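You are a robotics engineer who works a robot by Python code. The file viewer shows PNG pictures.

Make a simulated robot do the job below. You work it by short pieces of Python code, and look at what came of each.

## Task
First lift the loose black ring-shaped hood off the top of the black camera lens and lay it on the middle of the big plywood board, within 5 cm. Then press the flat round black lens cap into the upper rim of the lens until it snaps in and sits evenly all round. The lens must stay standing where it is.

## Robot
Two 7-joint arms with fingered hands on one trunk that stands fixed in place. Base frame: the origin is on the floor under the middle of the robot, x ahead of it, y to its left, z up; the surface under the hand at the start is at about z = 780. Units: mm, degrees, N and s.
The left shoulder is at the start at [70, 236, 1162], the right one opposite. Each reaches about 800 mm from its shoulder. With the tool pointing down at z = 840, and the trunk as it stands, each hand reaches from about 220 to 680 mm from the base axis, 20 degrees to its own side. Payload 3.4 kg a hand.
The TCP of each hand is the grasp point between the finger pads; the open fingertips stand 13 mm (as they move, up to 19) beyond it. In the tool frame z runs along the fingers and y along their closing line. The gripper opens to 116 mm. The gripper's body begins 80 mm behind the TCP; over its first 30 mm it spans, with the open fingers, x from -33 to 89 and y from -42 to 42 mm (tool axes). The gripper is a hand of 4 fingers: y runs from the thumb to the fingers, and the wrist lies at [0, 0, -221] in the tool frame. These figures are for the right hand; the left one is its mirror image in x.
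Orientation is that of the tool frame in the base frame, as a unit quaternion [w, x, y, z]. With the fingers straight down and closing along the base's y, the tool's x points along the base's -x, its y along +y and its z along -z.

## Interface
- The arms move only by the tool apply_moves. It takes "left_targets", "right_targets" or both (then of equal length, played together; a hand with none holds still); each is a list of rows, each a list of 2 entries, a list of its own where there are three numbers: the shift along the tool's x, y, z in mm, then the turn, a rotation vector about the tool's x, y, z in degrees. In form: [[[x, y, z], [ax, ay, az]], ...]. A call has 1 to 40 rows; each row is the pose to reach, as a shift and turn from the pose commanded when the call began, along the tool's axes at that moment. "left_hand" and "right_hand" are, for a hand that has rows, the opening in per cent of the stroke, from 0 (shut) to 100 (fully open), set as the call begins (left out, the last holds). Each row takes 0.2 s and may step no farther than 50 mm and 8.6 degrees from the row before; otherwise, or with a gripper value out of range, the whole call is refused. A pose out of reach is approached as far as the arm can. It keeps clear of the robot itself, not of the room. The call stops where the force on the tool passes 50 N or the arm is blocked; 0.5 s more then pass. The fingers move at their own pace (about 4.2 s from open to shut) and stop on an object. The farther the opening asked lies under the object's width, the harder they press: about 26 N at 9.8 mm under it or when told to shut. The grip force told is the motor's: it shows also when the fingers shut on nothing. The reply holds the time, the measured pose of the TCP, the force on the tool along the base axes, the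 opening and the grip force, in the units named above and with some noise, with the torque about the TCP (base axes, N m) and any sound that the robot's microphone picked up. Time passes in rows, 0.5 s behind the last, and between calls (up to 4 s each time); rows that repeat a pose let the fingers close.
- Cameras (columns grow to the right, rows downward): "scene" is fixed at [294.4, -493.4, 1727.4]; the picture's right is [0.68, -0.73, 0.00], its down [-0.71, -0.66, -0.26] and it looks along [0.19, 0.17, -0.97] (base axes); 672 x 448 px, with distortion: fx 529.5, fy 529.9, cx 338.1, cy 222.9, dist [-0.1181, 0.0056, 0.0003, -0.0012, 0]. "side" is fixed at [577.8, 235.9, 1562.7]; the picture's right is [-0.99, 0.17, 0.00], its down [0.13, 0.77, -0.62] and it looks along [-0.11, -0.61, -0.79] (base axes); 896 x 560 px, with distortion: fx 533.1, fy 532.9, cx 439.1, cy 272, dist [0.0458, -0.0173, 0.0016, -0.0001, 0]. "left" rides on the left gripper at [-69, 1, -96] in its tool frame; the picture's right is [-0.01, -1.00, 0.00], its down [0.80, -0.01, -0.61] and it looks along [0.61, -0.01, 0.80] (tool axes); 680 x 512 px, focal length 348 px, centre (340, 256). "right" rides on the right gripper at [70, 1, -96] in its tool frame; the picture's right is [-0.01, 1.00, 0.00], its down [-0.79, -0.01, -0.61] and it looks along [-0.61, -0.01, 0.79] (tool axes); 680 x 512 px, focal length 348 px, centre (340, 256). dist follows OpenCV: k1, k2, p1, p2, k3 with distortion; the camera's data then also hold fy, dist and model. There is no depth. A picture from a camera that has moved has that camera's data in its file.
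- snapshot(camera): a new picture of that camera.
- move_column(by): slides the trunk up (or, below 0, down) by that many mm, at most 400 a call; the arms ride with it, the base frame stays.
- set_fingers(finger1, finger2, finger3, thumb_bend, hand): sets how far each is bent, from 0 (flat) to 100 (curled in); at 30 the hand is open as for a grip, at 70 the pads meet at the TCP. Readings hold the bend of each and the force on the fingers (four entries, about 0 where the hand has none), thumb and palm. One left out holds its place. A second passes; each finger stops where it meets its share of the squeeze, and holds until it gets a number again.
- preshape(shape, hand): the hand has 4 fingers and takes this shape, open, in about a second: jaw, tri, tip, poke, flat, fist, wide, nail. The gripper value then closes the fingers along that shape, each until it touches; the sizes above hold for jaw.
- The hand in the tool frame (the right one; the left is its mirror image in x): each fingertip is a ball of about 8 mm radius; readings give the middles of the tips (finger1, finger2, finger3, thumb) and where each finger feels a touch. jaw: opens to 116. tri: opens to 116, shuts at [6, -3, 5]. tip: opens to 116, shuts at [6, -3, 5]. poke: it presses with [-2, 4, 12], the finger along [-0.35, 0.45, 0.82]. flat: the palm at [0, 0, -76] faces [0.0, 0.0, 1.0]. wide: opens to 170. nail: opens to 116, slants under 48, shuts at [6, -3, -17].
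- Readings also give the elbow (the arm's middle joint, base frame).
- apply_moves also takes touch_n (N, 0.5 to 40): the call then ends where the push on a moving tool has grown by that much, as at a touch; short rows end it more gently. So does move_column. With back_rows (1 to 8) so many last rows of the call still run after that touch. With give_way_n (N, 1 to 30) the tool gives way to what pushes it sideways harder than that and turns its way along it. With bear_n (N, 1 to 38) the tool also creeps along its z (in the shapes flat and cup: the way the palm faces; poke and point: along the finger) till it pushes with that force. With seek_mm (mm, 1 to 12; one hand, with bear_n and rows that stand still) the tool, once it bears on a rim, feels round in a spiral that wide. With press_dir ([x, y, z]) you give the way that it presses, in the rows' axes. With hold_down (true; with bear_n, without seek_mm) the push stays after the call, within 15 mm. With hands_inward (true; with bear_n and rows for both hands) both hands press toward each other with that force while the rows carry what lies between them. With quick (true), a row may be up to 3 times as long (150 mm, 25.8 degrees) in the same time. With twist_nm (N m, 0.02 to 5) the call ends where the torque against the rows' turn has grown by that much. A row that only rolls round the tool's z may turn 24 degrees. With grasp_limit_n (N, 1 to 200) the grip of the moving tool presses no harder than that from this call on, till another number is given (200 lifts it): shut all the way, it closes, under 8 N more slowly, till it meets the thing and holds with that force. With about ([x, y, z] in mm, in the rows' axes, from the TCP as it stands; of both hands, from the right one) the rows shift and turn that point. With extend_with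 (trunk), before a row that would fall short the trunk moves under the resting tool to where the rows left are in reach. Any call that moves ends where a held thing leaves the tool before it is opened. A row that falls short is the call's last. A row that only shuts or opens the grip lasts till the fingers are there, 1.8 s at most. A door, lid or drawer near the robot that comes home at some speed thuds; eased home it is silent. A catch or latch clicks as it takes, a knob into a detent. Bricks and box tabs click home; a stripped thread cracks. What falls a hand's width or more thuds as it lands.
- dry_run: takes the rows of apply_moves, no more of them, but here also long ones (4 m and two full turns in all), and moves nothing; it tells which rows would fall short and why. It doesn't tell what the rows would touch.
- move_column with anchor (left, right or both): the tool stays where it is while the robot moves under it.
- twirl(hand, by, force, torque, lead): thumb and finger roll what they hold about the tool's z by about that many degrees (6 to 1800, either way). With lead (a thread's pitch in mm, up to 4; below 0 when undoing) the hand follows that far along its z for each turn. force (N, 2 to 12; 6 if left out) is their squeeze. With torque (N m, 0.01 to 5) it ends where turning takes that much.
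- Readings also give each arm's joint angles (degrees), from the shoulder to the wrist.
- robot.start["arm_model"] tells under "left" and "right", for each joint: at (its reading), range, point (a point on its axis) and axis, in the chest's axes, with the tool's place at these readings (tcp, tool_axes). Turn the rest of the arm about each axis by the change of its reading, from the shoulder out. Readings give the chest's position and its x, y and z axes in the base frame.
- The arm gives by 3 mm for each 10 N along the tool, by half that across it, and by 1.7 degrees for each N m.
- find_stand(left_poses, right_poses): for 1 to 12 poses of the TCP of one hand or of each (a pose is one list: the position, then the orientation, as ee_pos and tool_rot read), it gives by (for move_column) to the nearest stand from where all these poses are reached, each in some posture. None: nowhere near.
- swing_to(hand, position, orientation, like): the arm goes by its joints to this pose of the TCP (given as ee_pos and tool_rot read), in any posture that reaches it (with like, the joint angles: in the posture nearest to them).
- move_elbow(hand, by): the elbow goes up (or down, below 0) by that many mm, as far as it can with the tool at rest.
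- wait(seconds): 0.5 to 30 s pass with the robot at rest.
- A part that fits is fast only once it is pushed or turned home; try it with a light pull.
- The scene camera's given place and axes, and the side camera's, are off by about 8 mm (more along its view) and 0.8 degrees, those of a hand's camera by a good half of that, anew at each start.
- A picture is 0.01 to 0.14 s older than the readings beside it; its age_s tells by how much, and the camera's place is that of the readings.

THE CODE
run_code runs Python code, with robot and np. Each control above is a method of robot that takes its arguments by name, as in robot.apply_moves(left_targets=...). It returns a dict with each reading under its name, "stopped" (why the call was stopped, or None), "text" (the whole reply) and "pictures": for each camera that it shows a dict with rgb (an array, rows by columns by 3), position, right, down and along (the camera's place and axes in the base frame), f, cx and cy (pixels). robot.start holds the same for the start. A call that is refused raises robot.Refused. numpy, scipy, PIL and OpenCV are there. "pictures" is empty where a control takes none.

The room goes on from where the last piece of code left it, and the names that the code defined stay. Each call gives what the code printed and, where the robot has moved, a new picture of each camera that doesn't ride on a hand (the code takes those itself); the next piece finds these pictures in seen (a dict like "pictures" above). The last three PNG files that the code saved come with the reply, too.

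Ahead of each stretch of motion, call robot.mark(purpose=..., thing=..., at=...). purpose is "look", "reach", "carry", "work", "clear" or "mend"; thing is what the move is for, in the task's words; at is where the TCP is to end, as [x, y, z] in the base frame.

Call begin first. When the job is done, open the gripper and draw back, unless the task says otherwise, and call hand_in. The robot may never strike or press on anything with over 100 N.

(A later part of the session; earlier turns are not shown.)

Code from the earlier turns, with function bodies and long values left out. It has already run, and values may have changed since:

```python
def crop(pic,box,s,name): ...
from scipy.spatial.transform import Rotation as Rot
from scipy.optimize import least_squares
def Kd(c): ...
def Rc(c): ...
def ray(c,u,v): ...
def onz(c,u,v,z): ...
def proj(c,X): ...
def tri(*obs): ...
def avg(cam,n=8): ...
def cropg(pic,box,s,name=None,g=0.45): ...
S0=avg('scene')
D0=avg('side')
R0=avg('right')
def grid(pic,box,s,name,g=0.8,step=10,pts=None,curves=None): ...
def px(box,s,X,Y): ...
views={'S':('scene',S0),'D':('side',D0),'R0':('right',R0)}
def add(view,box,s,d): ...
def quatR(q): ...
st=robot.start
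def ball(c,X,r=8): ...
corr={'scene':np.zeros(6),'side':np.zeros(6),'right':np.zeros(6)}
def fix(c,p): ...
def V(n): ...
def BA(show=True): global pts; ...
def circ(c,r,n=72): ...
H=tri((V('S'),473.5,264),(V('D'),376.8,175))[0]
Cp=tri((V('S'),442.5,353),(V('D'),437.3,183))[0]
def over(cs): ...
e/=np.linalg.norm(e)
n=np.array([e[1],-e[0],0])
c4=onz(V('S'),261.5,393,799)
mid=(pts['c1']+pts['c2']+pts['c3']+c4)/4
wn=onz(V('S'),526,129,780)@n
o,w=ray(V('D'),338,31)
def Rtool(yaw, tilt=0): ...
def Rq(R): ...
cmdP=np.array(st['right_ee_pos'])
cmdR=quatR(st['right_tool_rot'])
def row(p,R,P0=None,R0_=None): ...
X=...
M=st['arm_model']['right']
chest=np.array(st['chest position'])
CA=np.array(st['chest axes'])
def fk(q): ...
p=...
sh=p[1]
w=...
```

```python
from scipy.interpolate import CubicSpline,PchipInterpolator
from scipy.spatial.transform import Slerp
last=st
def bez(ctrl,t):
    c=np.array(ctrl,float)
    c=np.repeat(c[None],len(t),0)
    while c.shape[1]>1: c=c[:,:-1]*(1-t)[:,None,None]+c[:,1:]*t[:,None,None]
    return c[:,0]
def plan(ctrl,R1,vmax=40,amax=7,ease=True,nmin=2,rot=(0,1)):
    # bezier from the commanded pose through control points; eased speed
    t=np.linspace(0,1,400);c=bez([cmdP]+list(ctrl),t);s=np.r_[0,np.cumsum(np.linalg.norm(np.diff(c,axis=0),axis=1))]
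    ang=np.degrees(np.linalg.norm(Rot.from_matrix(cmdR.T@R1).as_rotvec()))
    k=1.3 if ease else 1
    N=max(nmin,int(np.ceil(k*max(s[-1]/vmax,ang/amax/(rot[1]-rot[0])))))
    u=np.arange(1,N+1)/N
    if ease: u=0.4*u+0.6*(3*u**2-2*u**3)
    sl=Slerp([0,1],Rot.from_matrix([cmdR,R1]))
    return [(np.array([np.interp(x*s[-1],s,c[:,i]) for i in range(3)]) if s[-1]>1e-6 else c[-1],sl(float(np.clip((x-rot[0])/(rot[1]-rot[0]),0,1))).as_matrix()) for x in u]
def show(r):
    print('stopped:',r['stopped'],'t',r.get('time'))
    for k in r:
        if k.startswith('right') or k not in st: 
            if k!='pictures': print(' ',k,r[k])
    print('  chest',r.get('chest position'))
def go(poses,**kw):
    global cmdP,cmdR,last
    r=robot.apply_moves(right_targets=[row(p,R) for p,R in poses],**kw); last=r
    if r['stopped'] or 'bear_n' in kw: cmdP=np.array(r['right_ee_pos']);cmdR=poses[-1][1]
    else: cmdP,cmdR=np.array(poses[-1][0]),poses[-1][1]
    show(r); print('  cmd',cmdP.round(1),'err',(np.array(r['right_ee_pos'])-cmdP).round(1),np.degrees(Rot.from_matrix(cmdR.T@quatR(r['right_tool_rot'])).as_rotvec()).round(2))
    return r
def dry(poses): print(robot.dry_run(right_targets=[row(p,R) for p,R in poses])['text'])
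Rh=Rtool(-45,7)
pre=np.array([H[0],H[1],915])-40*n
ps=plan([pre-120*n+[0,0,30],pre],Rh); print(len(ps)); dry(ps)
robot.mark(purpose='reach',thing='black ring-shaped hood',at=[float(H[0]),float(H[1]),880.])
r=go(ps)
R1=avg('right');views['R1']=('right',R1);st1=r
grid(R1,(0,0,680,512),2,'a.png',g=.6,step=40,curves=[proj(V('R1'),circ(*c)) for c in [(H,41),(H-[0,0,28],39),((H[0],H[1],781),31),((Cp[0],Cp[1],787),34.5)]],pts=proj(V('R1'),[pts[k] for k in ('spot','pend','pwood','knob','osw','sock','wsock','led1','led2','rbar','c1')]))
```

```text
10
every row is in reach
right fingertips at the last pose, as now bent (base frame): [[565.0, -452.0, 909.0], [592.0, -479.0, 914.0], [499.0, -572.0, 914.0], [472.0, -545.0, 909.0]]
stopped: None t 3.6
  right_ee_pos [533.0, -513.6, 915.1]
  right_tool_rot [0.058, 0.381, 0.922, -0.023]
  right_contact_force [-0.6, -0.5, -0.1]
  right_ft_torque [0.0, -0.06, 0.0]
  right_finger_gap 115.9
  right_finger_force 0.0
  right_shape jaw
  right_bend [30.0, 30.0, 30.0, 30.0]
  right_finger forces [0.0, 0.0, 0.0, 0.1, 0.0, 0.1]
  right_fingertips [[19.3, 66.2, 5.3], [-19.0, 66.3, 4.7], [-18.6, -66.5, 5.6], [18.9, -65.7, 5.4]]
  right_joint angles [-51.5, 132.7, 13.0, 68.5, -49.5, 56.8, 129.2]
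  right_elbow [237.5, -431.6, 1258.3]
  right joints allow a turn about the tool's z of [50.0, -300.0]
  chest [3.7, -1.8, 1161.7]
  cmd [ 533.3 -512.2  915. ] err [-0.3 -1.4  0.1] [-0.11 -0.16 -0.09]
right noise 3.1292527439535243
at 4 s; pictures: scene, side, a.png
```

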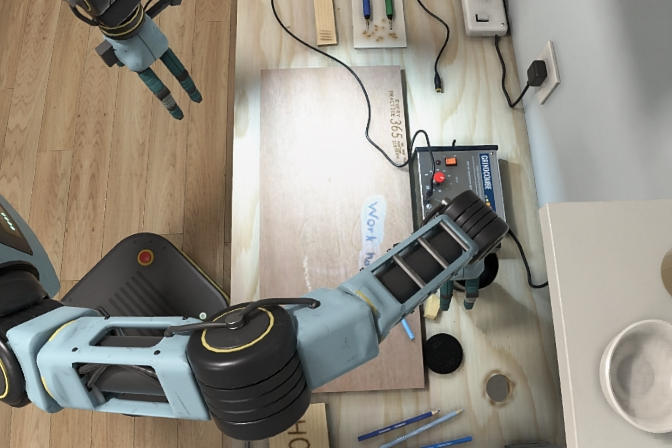

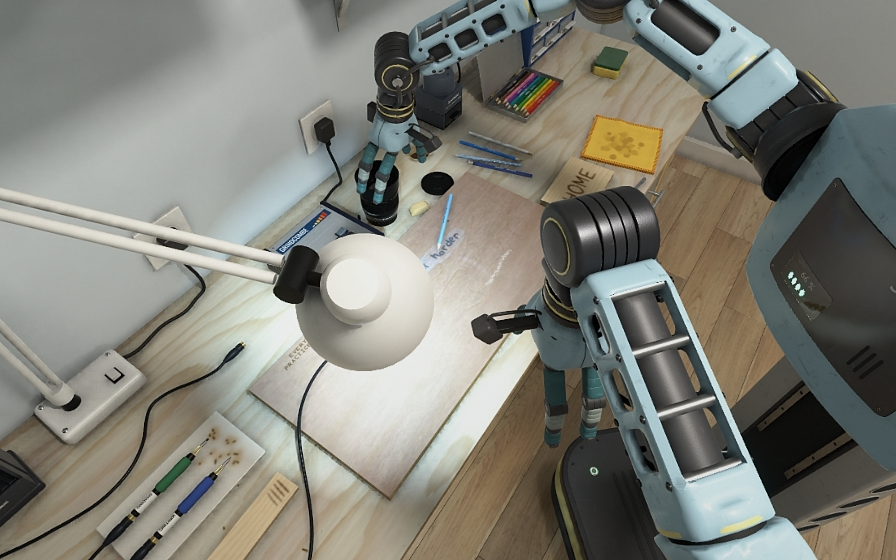

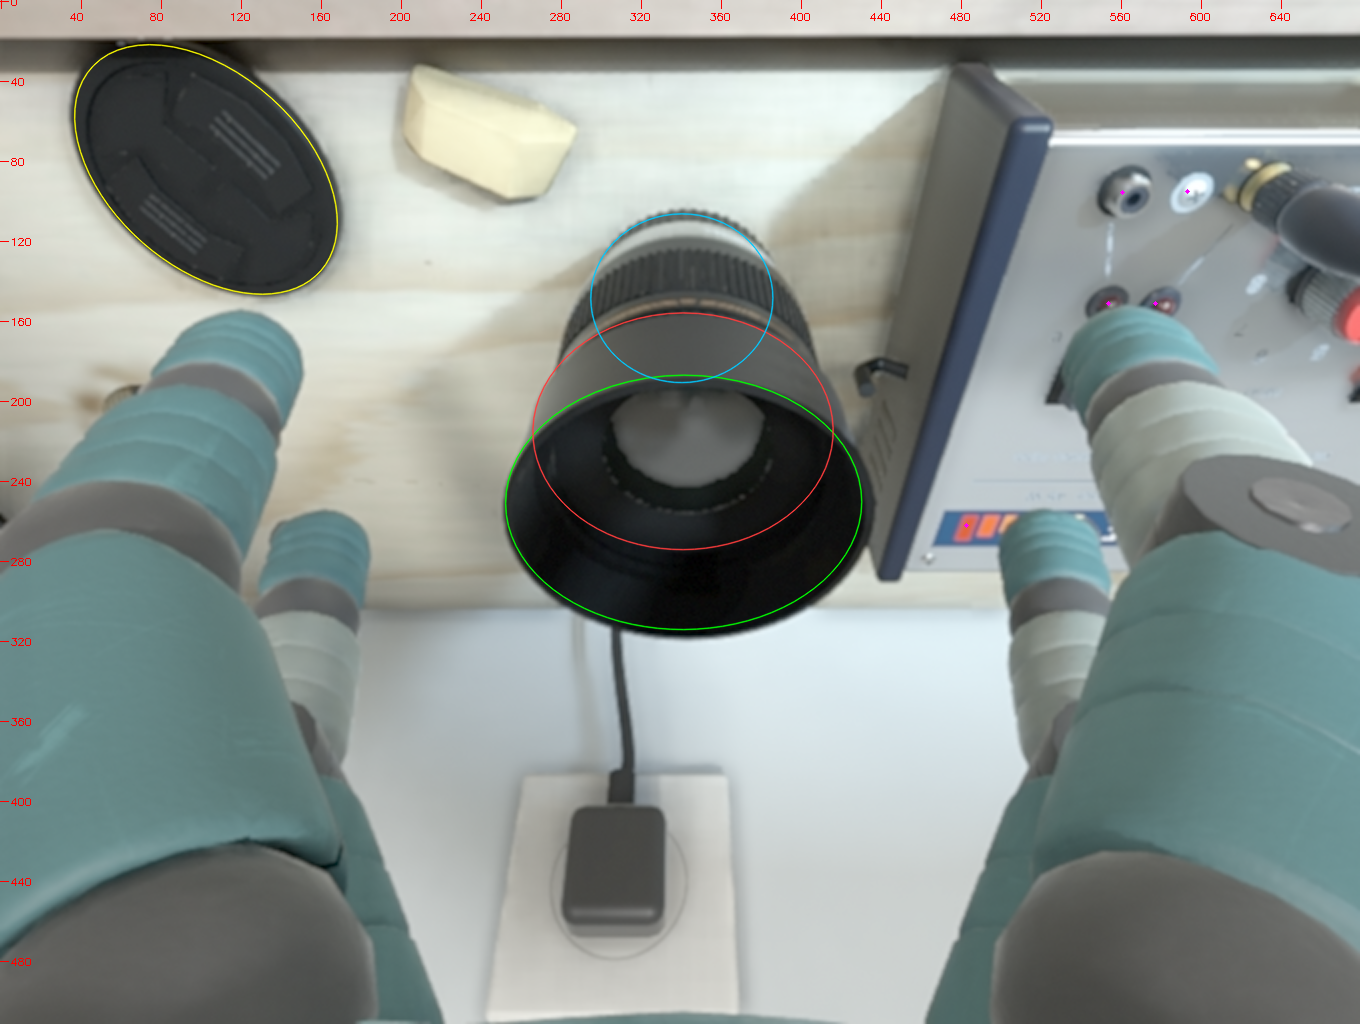

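```python
add('R1',(0,0),2,dict(sock=(1130,197),wsock=(1193,192),led1=(1111,304),led2=(1163,304),rbar=(967,528),tdot=(428,262),bscrew=(929,559)))
add('S',(270,130),4,dict(tdot=(738,767),bscrew=(921,360)))
add('R0',(0,0),3,dict(bscrew=(720,1127)))
BA()
from scipy.ndimage import map_coordinates,gaussian_filter1d
def edges(pic,cam,c,r,angs,w=5,sign=1,minc=12):
    # sub-pixel edge (dark inside, brighter outside) near the projected circle
    G=pic['rgbf'].mean(2); out=[]
    for a in np.radians(angs):
        X=lambda a_,r_:[c[0]+r_*np.cos(a_),c[1]+r_*np.sin(a_),c[2]]
        p0,p1,p2=proj(cam,[X(a,r),X(a+.01,r),X(a,r+1)])
        t=(p1-p0)/np.linalg.norm(p1-p0);nn=np.array([t[1],-t[0]]);nn*=np.sign(nn@(p2-p0))
        s=np.arange(-w-2,w+2.01,.1)
        v=np.mean([map_coordinates(G,[(p0[1]+k*t[1]+s*nn[1]),(p0[0]+k*t[0]+s*nn[0])],order=1) for k in(-1,0,1)],0)
        g=sign*gaussian_filter1d(v,7,order=1)*10; g[:20]=0;g[-20:]=0
        i=g.argmax()
        if g[i]*2.5>minc: out.append(p0+s[i]*nn)
    return np.array(out)
def fitc(sets,c0,r0,fz=None,fr=None):
    def res(p):
        z=p[2] if fz is None else fz; rr=p[3] if fr is None else fr
        o=[]
        for cam,E in sets:
            for uv in E: o.append(np.linalg.norm(onz(cam,*uv,z)[:2]-p[:2])-rr)
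        return np.r_[o,1e-3*(p[2]-c0[2]),1e-3*(p[3]-r0)]
    s=least_squares(res,np.r_[c0,r0],loss='soft_l1',f_scale=.3)
    x=s.x.copy()
    if fz is not None:x[2]=fz
    if fr is not None:x[3]=fr
    print('fit',x.round(2),'med res',np.median(np.abs(s.fun)).round(2),'n,e',(x[:3]@n).round(1),(x[:3]@e).round(1),len(s.fun)); return x
Hh=np.array([H[0]+.5,H[1],889])
sets=[(V('R1'),edges(R1,V('R1'),Hh,41,np.arange(-135,20,5))),(V('S'),edges(S0,V('S'),Hh,41,np.arange(-130,50,6),w=2)),(V('D'),edges(D0,V('D'),Hh,41,np.arange(-180,0,6),w=2)),(V('R0'),edges(R0,V('R0'),Hh,41,np.arange(-70,20,6),w=3))]
hx=fitc(sets,Hh,41)
grid(R1,(20,0,200,165),6,'a.png',g=.5,step=20)
grid(R1,(235,90,455,330),4,'b.png',g=.45,step=20,pts=sets[0][1],curves=[proj(V('R1'),circ(hx[:3],hx[3])),proj(V('R1'),circ(hx[:3]-[0,0,32],38.5))])
```

```text
scene [-6.67 -2.64  1.01 -0.5  -0.21  0.04] [2.76 2.63 1.45 0.18 0.19 0.1 ]
side [ 0.9  -2.39 -0.86  0.03  0.01 -0.11] [2.06 2.34 2.4  0.17 0.13 0.14]
right [ 0.75  2.7   4.76  0.1  -0.23  0.22] [0.9  0.85 0.99 0.1  0.13 0.13]
spot [ 435.1 -481.9  799.8] [0.8 0.8 1.6]
pend [ 416.2 -550.1  805.3] [0.8 0.9 1.9]
pwood [ 462.2 -419.2  807.2] [1.  0.8 1.7]
dbw [ 346.  -659.   786.2] [0.8 1.2 2. ]
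dbe [ 229.6 -595.1  786.3] [0.9 1.2 2. ]
lbw [ 375.3 -689.4  786.2] [0.8 1.3 2. ]
mbe [ 361.  -738.5  784.7] [0.9 1.7 2.7]
c1 [ 368.4 -619.3  799.7] [0.9 1.1 1.6]
knob [ 653.4 -397.4  851.6] [1.6 0.9 2.3]
osw [ 696.6 -392.8  840.8] [1.8 1.  2.4]
sock [ 593.6 -428.9  837. ] [1.4 0.7 2.2]
wsock [ 606.7 -417.2  832.1] [1.4 0.8 2.1]
led1 [ 619.3 -442.4  835.1] [1.6 0.7 2.2]
led2 [ 629.5 -432.9  834.2] [1.5 0.7 2.1]
rbar [ 670.2 -510.4  833.1] [1.3 0.9 1.7]
c2 [ 804.4 -182.1  799.6] [1.8 1.2 1.7]
c3 [607.6  13.8 799.8] [1.3 1.2 1.7]
plug [ 820.7 -271.8  791.4] [1.8 1.1 2. ]
screw [1019.9 -276.1  815.1] [2.4 1.4 2.4]
t1 [ 853.7 -159.8  790.1] [1.9 1.2 2. ]
t2 [778.8 -84.  790.2] [1.8 1.2 2. ]
gtip [ 858.5 -112.4  800.6] [2.  1.3 2.2]
tdot [ 492.  -587.   782.8] [0.7 1.2 2.4]
bscrew [ 673.3 -528.   835.2] [1.6 1.  2. ]
cost 20.389945550697576 [('R0', 'known', array([-4.5, -0. ])), ('R0', 'known', array([-4.3, -0.1])), ('R0', 'known', array([ 0.4, -2. ])), ('R0', 'known', array([3.5, 2. ]))]
fit [ 562.13 -539.14  889.43   41.32] med res 0.28 n,e 778.7 15.2 106
at 4 s; pictures: a.png, b.png
```

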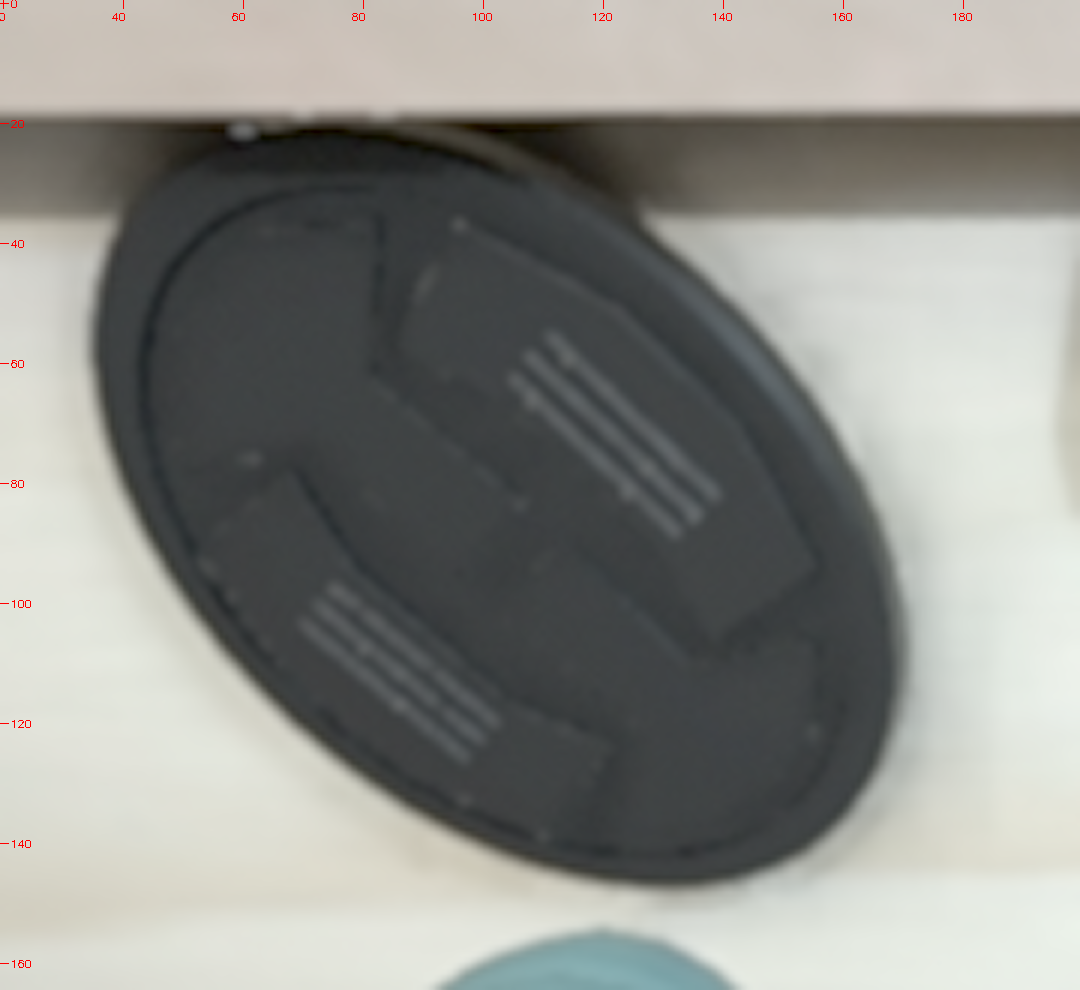

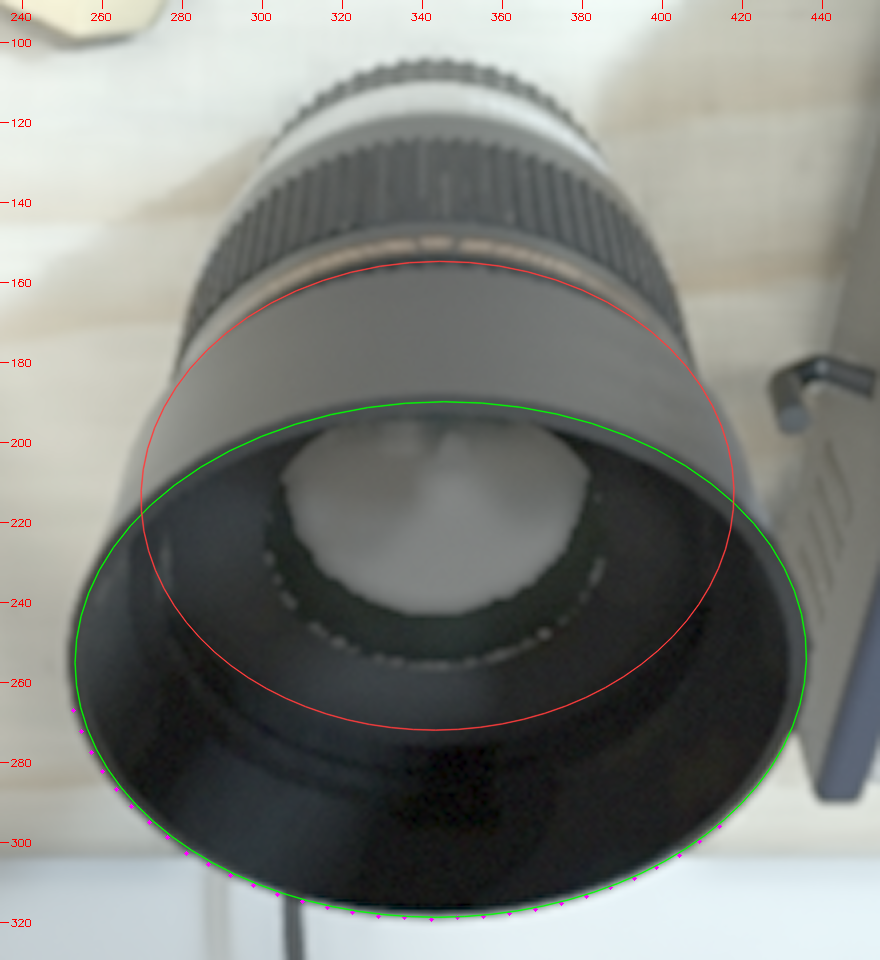

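```python
g=np.array([562.0,-539.2,882])-0.6*n
ps=plan([g+[0,0,28],g],Rh,vmax=18)
r=go(ps,right_hand=88)
R2=avg('right');views['R2']=('right',R2)
grid(R2,(0,0,680,512),2,'a.png',g=.6,step=40,curves=[proj(V('R2'),circ(hx[:3],hx[3]))],pts=proj(V('R2'),[pts[k] for k in ('knob','osw','sock','wsock','led1','led2','rbar','tdot','bscrew')]))
```

```text
stopped: None t 5.4
  right_ee_pos [559.8, -538.2, 885.0]
  right_tool_rot [0.056, 0.382, 0.922, -0.022]
  right_contact_force [-0.1, -0.4, -0.6]
  right_ft_torque [-0.01, 0.05, 0.03]
  right_finger_gap 101.1
  right_finger_force 0.1
  right_shape jaw
  right_bend [35.0, 35.0, 35.0, 35.0]
  right_finger forces [0.0, 0.1, 0.0, 0.0, 0.0, 0.0]
  right_fingertips [[19.5, 58.8, 4.2], [-18.6, 59.9, 4.2], [-18.3, -58.7, 3.9], [19.5, -59.1, 4.5]]
  right_joint angles [-65.8, 146.4, -2.6, 49.9, -14.9, 54.1, 110.2]
  right_elbow [290.7, -390.3, 1229.3]
  right joints allow a turn about the tool's z of [60.0, -280.0]
  chest [3.8, -2.0, 1161.8]
  cmd [ 561.6 -538.8  882. ] err [-1.8  0.6  3. ] [-0.13  0.1   0.02]
right noise 3.7306131734345946
at 5 s; pictures: scene, side, a.png
```

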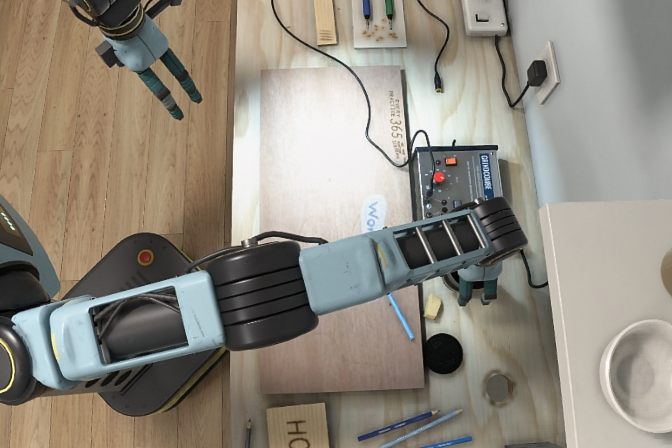

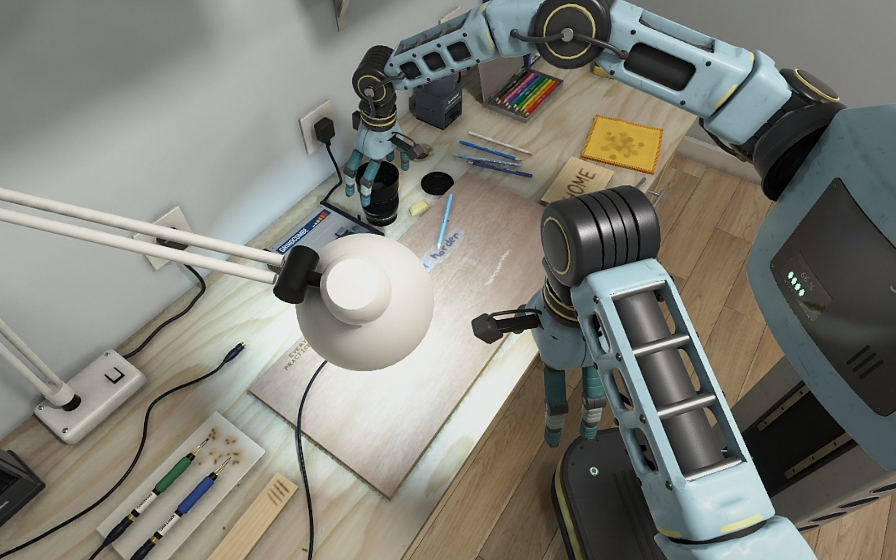

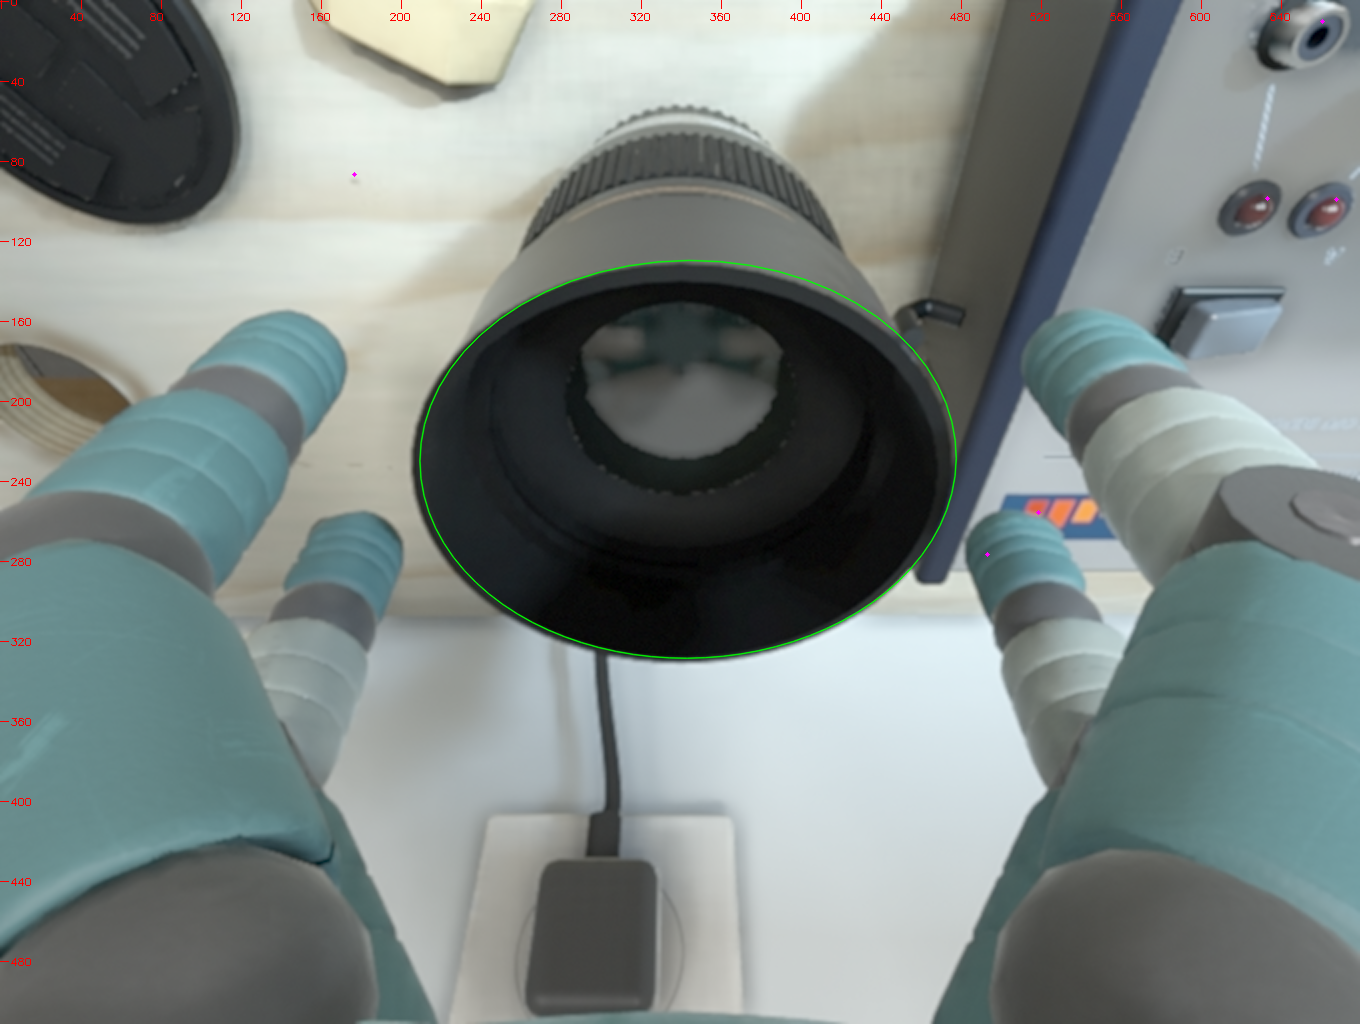

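```python
print(robot.snapshot(camera='right')['pictures']['right']['position'],R2['position'])
r=go([(cmdP,cmdR)],right_hand=52,grasp_limit_n=10)
R3=avg('right',3)
grid(R3,(0,0,680,512),2,'a.png',g=.6,step=40,curves=[proj(fix(R3,corr['right']),circ(hx[:3],hx[3]))])
```

```text
[ 502.4 -481.8  970.5] [ 502.4 -481.8  970.5]
stopped: None t 6.8
  left_mean force [0.13, 0.14, 0.06]
  right_ee_pos [560.1, -538.1, 884.9]
  right_tool_rot [0.056, 0.382, 0.922, -0.023]
  right_contact_force [-0.5, -0.6, -0.2]
  right_mean force [0.16, -0.15, 0.19]
  right_ft_torque [0.03, 0.02, 0.0]
  right_finger_gap 68.0
  right_finger_force 10.0
  right_shape jaw
  right_bend [47.0, 45.0, 45.0, 47.0]
  right_finger forces [7.3, 8.5, 8.5, 0.0, 6.6, 0.0]
  right_fingertips [[18.9, 42.1, 4.7], [-19.0, 43.8, 5.4], [-19.1, -44.5, 5.1], [18.4, -41.8, 4.3]]
  right_touch [[16.1, 35.6, 4.5], [-15.8, 39.1, 4.7], [-16.2, -38.8, 4.3], [16.4, -37.1, 3.8]]
  right_joint angles [-65.9, 146.4, -2.5, 49.8, -15.0, 54.2, 110.3]
  right_elbow [290.7, -390.3, 1229.3]
  right joints allow a turn about the tool's z of [60.0, -280.0]
  chest [4.0, -1.8, 1161.8]
  cmd [ 561.6 -538.8  882. ] err [-1.5  0.7  2.9] [-0.02  0.06  0.01]
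right noise 5.922582549565684
at 7 s; pictures: scene, side, a.png
```

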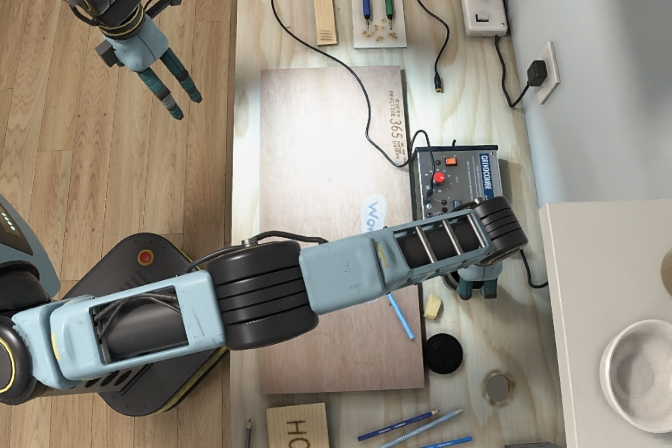

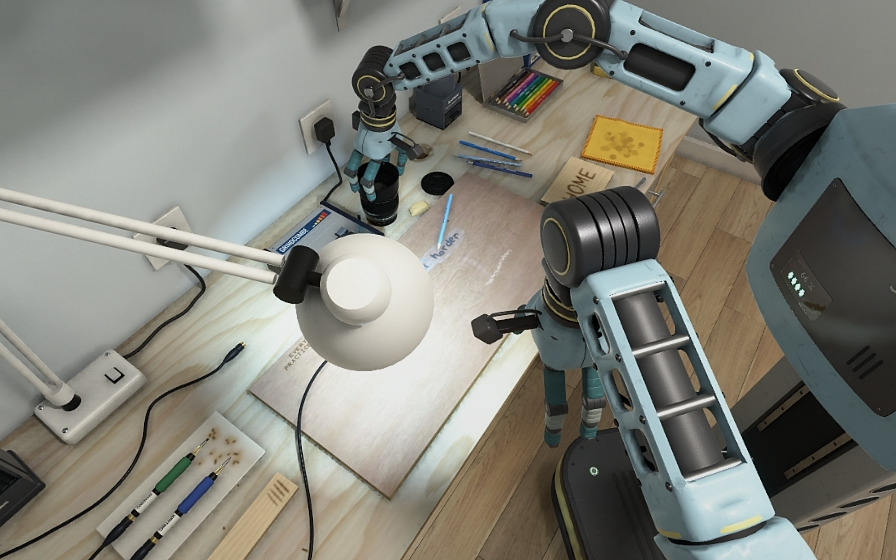

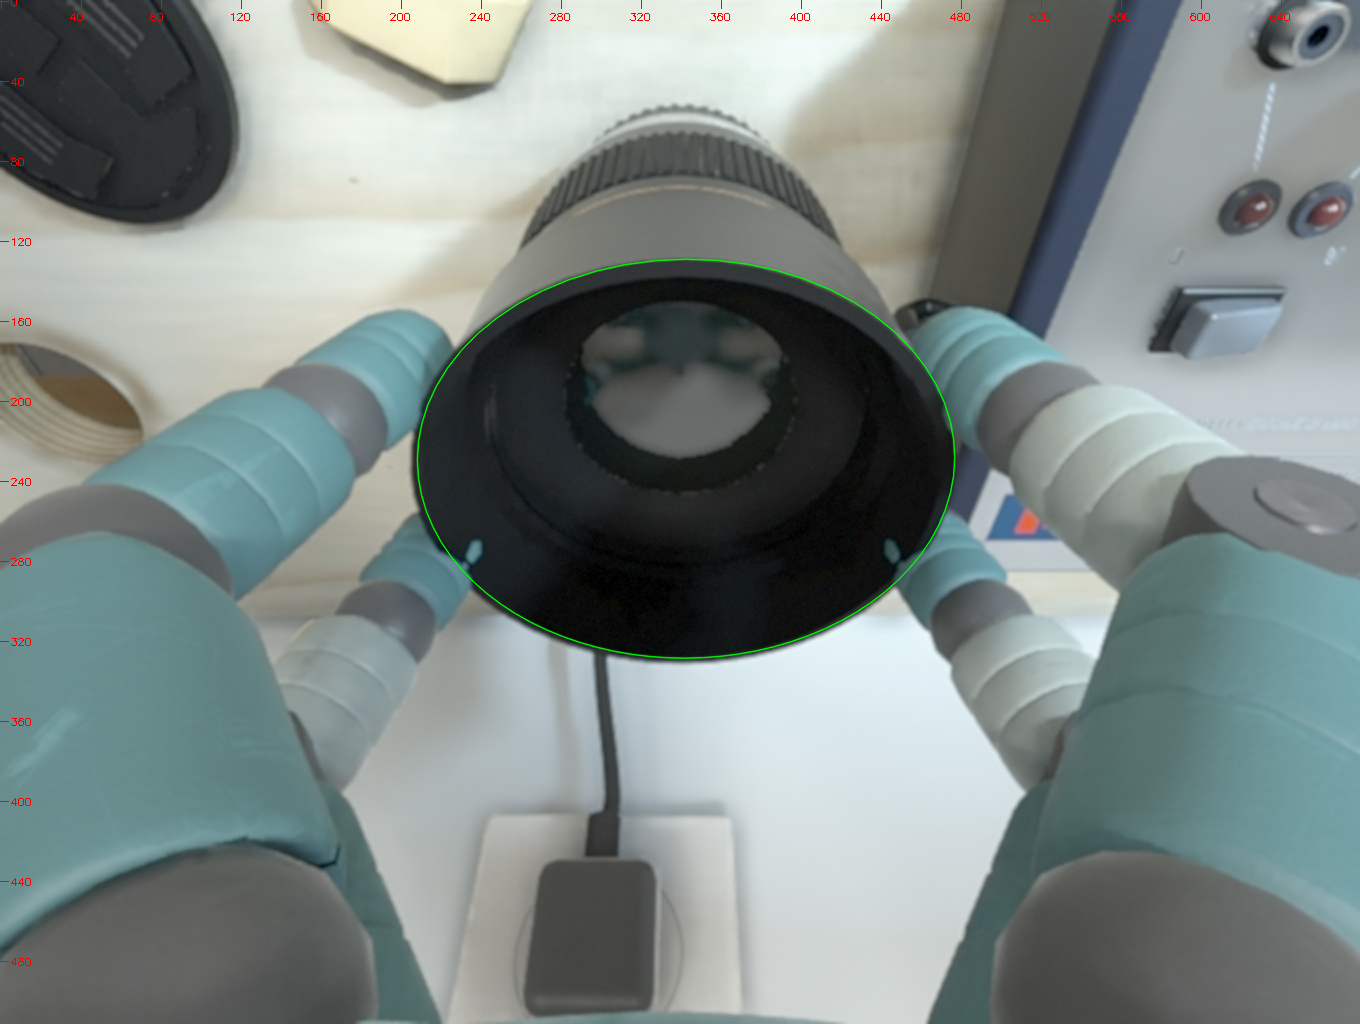

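```python
from scipy.optimize import minimize
lo,hi=np.array(M['range']).T
def best(p,R,dz,q0):
    def eq(x):
        P_,T=fk(x[:7]); return np.r_[(P_[7]+[2,0,dz]-p)/10,np.degrees(Rot.from_matrix(T.T@R).as_rotvec())]
    s=minimize(lambda x:-x[7],np.r_[q0,0],constraints=[{'type':'eq','fun':eq},{'type':'ineq','fun':lambda x:np.r_[x[:7]-lo-x[7],hi-x[:7]-x[7]]}],method='SLSQP',options=dict(maxiter=80))
    return s.x.round(0),np.abs(eq(s.x)).max().round(2)
qn=np.array(last['right_joint angles']); print(fk(qn)[0][7],last['right_ee_pos'])
T=[('mid',np.array([488,-303,825.]),Rh),('cap',np.array([434,-607,795.]),Rtool(-45,3.5)),('lens',np.array([562,-539,868.]),Rtool(-45,3.5)),('lens hi',np.array([562,-539,900.]),Rtool(-45,3.5))]
for dz in (0,-60,-100,-140,-180,-220):
    for nm,p,R in T: print(dz,nm,*best(p,R,dz,qn))
print('other family')
for nm,p,R in T: print(nm,*best(p,R,0,np.array([80,45,60,50,-90,80,100.])))
```

```text
[ 556.4921484  -536.82307644  886.30234054] [560.1, -538.1, 884.9]
0 mid [-56. 150.  16. 100. -65.  37. 175.  -3.] 0.0
0 cap [-65. 125.   0.  62. -29.  44. 104.   1.] 0.0
0 lens [-77. 147.   0.  35.  -9.  63. 106. -11.] 0.0
0 lens hi [-71. 147.   0.  38. -12.  65. 108.  -5.] 0.0
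-60 mid [-46. 147.  17. 103. -62.  44. 172.   0.] 0.0
-60 cap [-48. 120.   0.  68. -46.  52. 112.  18.] 0.0
-60 lens [-67. 146.   0.  39. -14.  67. 108.  -1.] 0.0
-60 lens hi [-64. 145.   5.  39. -21.  71. 110.   2.] 0.0
-100 mid [-40. 145.  18. 104. -60.  50. 170.   2.] 0.0
-100 cap [-39. 117.   0.  70. -53.  59. 116.  27.] 0.0
-100 lens [-63. 144.   7.  39. -24.  72. 111.   3.] 0.0
-100 lens hi [-61. 142.  14.  37. -32.  78. 113.   5.] 0.0
-140 mid [-35. 143.  20. 104. -59.  56. 168.   4.] 0.0
-140 cap [-31. 112.   5.  71. -63.  69. 119.  35.] 0.0
-140 lens [-61. 142.  16.  36. -34.  79. 113.   5.] 0.0
-140 lens hi [-61. 142.  22.  31. -39.  85. 113.   5.] 0.0
-180 mid [-31. 142.  22. 103. -57.  63. 167.   5.] 0.0
-180 cap [-27. 109.  11.  70. -69.  77. 120.  38.] 0.0
-180 lens [-61. 142.  23.  29. -40.  87. 112.   5.] 0.0
-180 lens hi [-66. 147.  21.  14. -34.  95. 107.   0.] 0.0
-220 mid [-29. 140.  26. 101. -56.  70. 165.   7.] 0.0
-220 cap [-23. 113.   9.  68. -66.  81. 119.  34.] 0.0
-220 lens [-6.70000000e+01  1.46000000e+02  3.10000000e+01  1.10000000e+01
 -4.40000000e+01  9.70000000e+01  1.07000000e+02 -1.90236838e+14] 0.14
-220 lens hi [-7.10000000e+01  1.44000000e+02  1.04000000e+02  1.10000000e+01
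 -1.13000000e+02  1.06000000e+02  1.09000000e+02 -3.24316161e+13] 0.95
other family
mid [-233.   11.  180.  100.  -27.   24.  151. -167.] 0.0
cap [ 72.  76. -96.  62. -84.  64. 120.  51.] 0.0
lens [-77. 147.   0.  35.  -9.  63. 106. -11.] 0.0
lens hi [-71. 147.   0.  38. -12.  65. 108.  -5.] 0.0
at 7 s; pictures: none, as the robot has not moved
```

```python
mid=(pts['c1']+pts['c3'])/2; print(mid)
robot.mark(purpose='carry',thing='black ring-shaped hood',at=[float(mid[0]),float(mid[1]),825.])
ps=[(np.array([560.4,-538.1,z]),Rh) for z in (887,891,897,905,913,918)]
r=go(ps)
R4=avg('right');views['R4']=('right',R4)
grid(R4,(0,0,680,512),2,'a.png',g=.6,step=40)
D4=avg('side',3); grid(D4,(330,120,440,235),8,'b.png',g=.6)
```

```text
[ 487.99343799 -302.7454219   799.74021814]
stopped: None t 8.6
  right_ee_pos [560.8, -537.0, 917.9]
  right_tool_rot [0.056, 0.382, 0.922, -0.022]
  right_contact_force [-0.1, -0.1, -0.1]
  right_ft_torque [-0.05, -0.01, 0.02]
  right_finger_gap 68.0
  right_finger_force 10.1
  right_shape jaw
  right_bend [47.0, 45.0, 45.0, 47.0]
  right_finger forces [7.4, 8.5, 8.3, 0.1, 6.6, 0.0]
  right_fingertips [[18.9, 42.1, 4.7], [-19.0, 43.8, 5.4], [-19.1, -44.5, 5.1], [18.4, -41.8, 4.3]]
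  right_touch [[16.2, 36.7, 4.5], [-16.1, 39.0, 3.9], [-16.4, -39.6, 3.8], [16.9, -37.0, 4.6]]
  right_joint angles [-60.7, 142.2, 5.2, 51.5, -27.8, 58.7, 115.5]
  right_elbow [273.2, -402.5, 1243.9]
  right joints allow a turn about the tool's z of [60.0, -290.0]
  chest [4.0, -1.8, 1162.0]
  cmd [ 560.4 -538.1  918. ] err [ 0.4  1.1 -0.1] [-0.13  0.1   0.02]
right noise 4.015231745467399
side noise 0.536438899053635
at 9 s; pictures: scene, side, a.png, b.png
```

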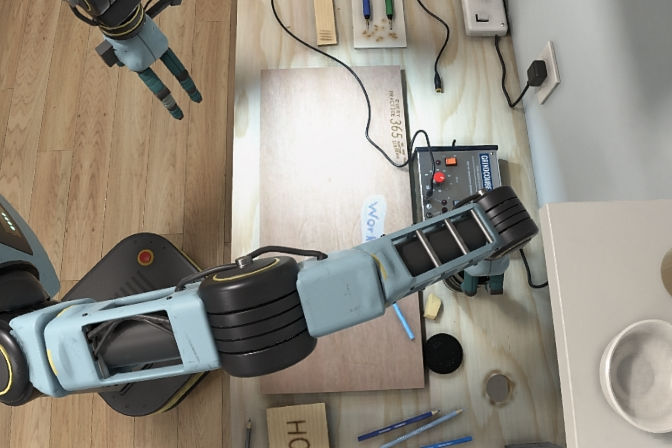

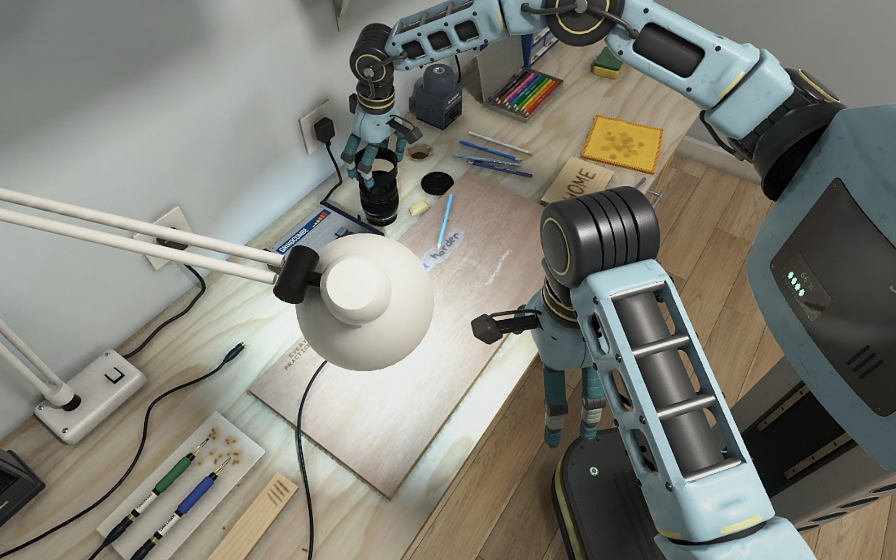

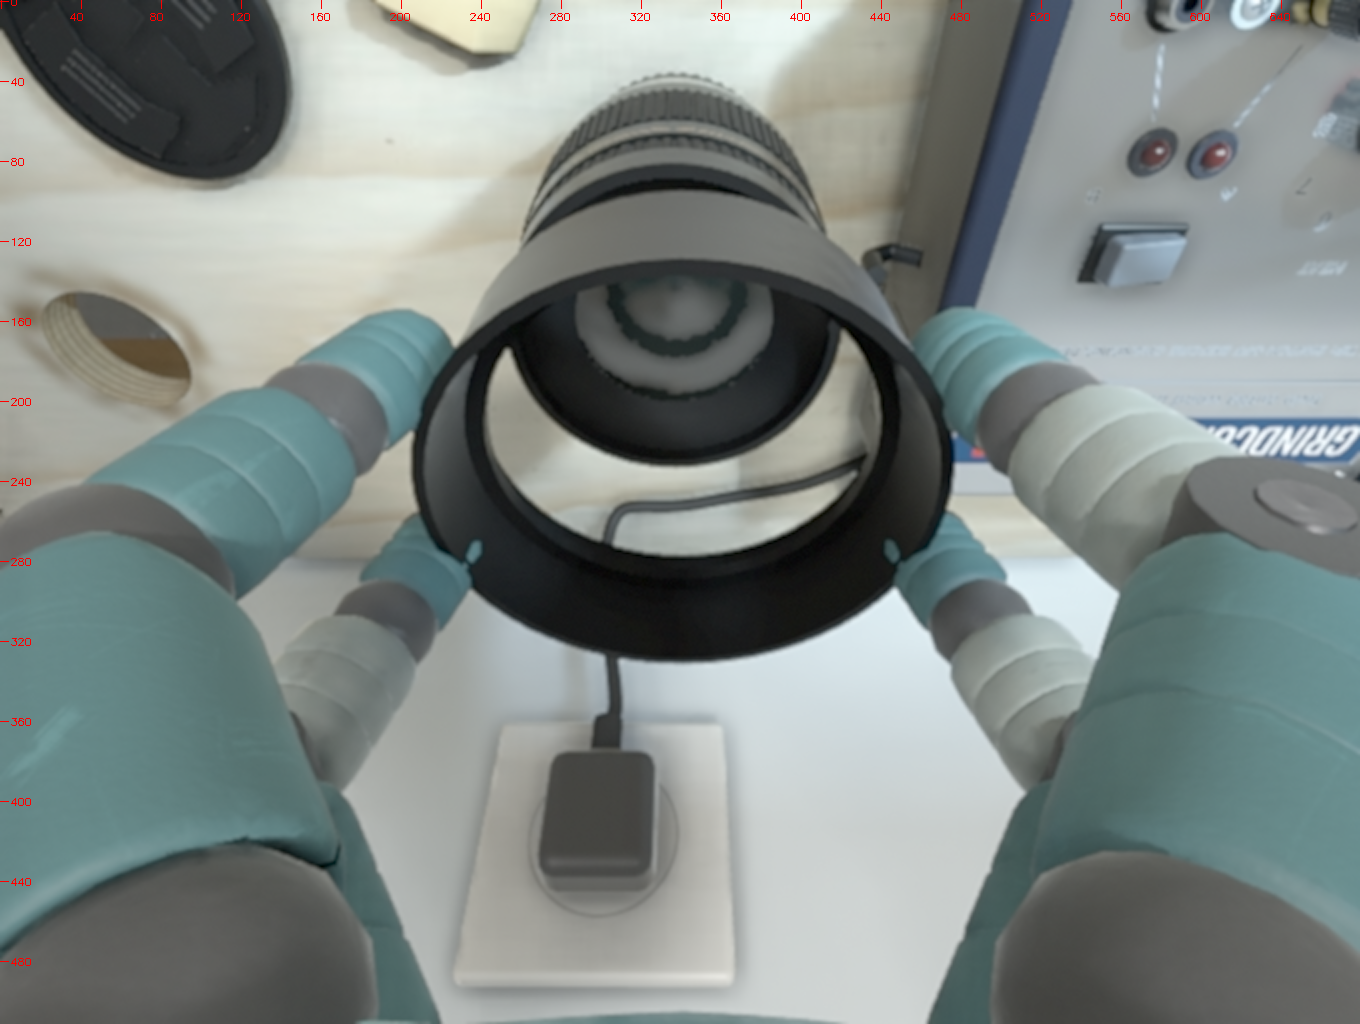

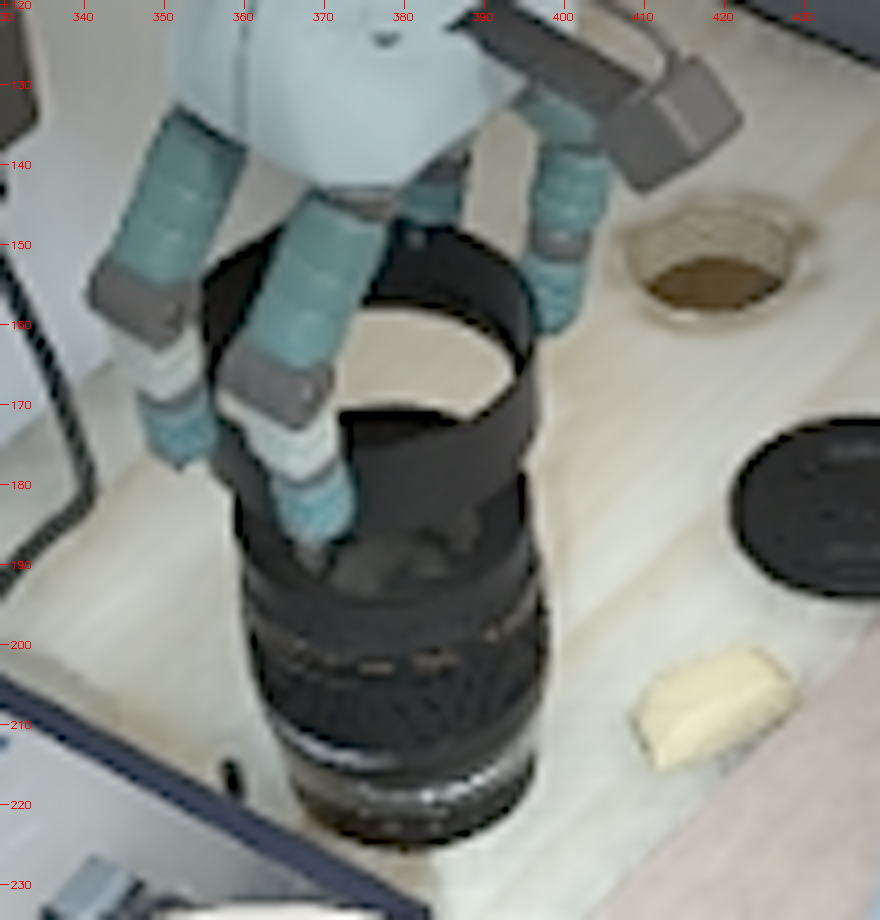

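```python
Rm=Rtool(-30,7)
tgt=np.array([mid[0]-1.5,mid[1]+1,958])
ps=plan([np.array([528,-450,922.]),tgt],Rm); 
d=robot.dry_run(right_targets=[row(p,R) for p,R in ps])['text']; print(d)
if d.startswith('every'):
    r=go(ps)
    if not r['stopped'] and np.linalg.norm(np.array(r['right_ee_pos'])-cmdP)<6:
        R5=avg('right',4);views['R5']=('right',R5)
        r=robot.move_column(by=-120); show(r); last=r; cmdP=cmdP+[0,0,-120]
        R6=avg('right',4);views['R6']=('right',R6)
        grid(R5,(0,0,680,512),2,'a.png',g=.8,step=40,pts=proj(V('R5'),list(pts.values())))
        grid(R6,(0,0,680,512),2,'b.png',g=.8,step=40,pts=proj(V('R6'),[pts[k] for k in ('spot','pend','pwood','knob','osw','sock','wsock','led1','led2','rbar','c2')]))
```

```text
every row is in reach
right fingertips at the last pose, as now bent (base frame): [[490.0, -256.0, 952.0], [524.0, -273.0, 956.0], [479.0, -349.0, 957.0], [448.0, -328.0, 953.0]]
stopped: None t 11.0
  right_ee_pos [486.1, -301.4, 959.6]
  right_tool_rot [0.06, 0.258, 0.964, -0.014]
  right_contact_force [0.4, -0.6, 0.4]
  right_ft_torque [-0.03, 0.01, 0.03]
  right_finger_gap 68.0
  right_finger_force 10.4
  right_shape jaw
  right_bend [47.0, 45.0, 45.0, 47.0]
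  right_finger forces [7.4, 8.6, 8.4, 0.1, 6.5, 0.0]
  right_fingertips [[18.9, 42.1, 4.7], [-19.0, 43.8, 5.4], [-19.1, -44.5, 5.1], [18.4, -41.8, 4.3]]
  right_touch [[16.5, 36.1, 3.9], [-15.6, 39.0, 4.6], [-16.2, -39.9, 3.6], [17.0, -37.2, 4.0]]
  right_joint angles [-37.1, 135.8, 24.6, 106.5, -66.3, 58.9, 157.0]
  right_elbow [211.9, -417.7, 1310.0]
  right joints allow a turn about the tool's z of [20.0, -330.0]
  chest [3.6, -1.3, 1161.5]
  cmd [ 486.5 -301.7  958. ] err [-0.4  0.3  1.6] [-0.23 -0.06 -0.02]
right noise 2.5287906611119033
stopped: None t 13.0
  right_ee_pos [484.0, -302.7, 840.7]
  right_tool_rot [0.059, 0.258, 0.964, -0.013]
  right_contact_force [0.4, 0.6, -0.3]
  right_ft_torque [0.0, 0.0, 0.01]
  right_finger_gap 68.0
  right_finger_force 9.4
  right_shape jaw
  right_bend [47.0, 45.0, 45.0, 47.0]
  right_finger forces [7.4, 8.7, 8.5, 0.1, 6.7, 0.0]
  right_fingertips [[18.9, 42.1, 4.7], [-19.0, 43.8, 5.4], [-19.1, -44.5, 5.1], [18.4, -41.8, 4.3]]
  right_touch [[16.6, 35.9, 3.6], [-16.1, 38.5, 4.0], [-16.2, -39.2, 4.0], [17.3, -36.5, 5.0]]
  right_joint angles [-37.1, 135.8, 24.7, 106.5, -66.2, 59.0, 156.8]
  right_elbow [213.8, -416.9, 1190.3]
  chest [3.5, -1.6, 1042.6]
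right noise 7.850405027420859
at 13 s; pictures: scene, side, a.png, b.png
```

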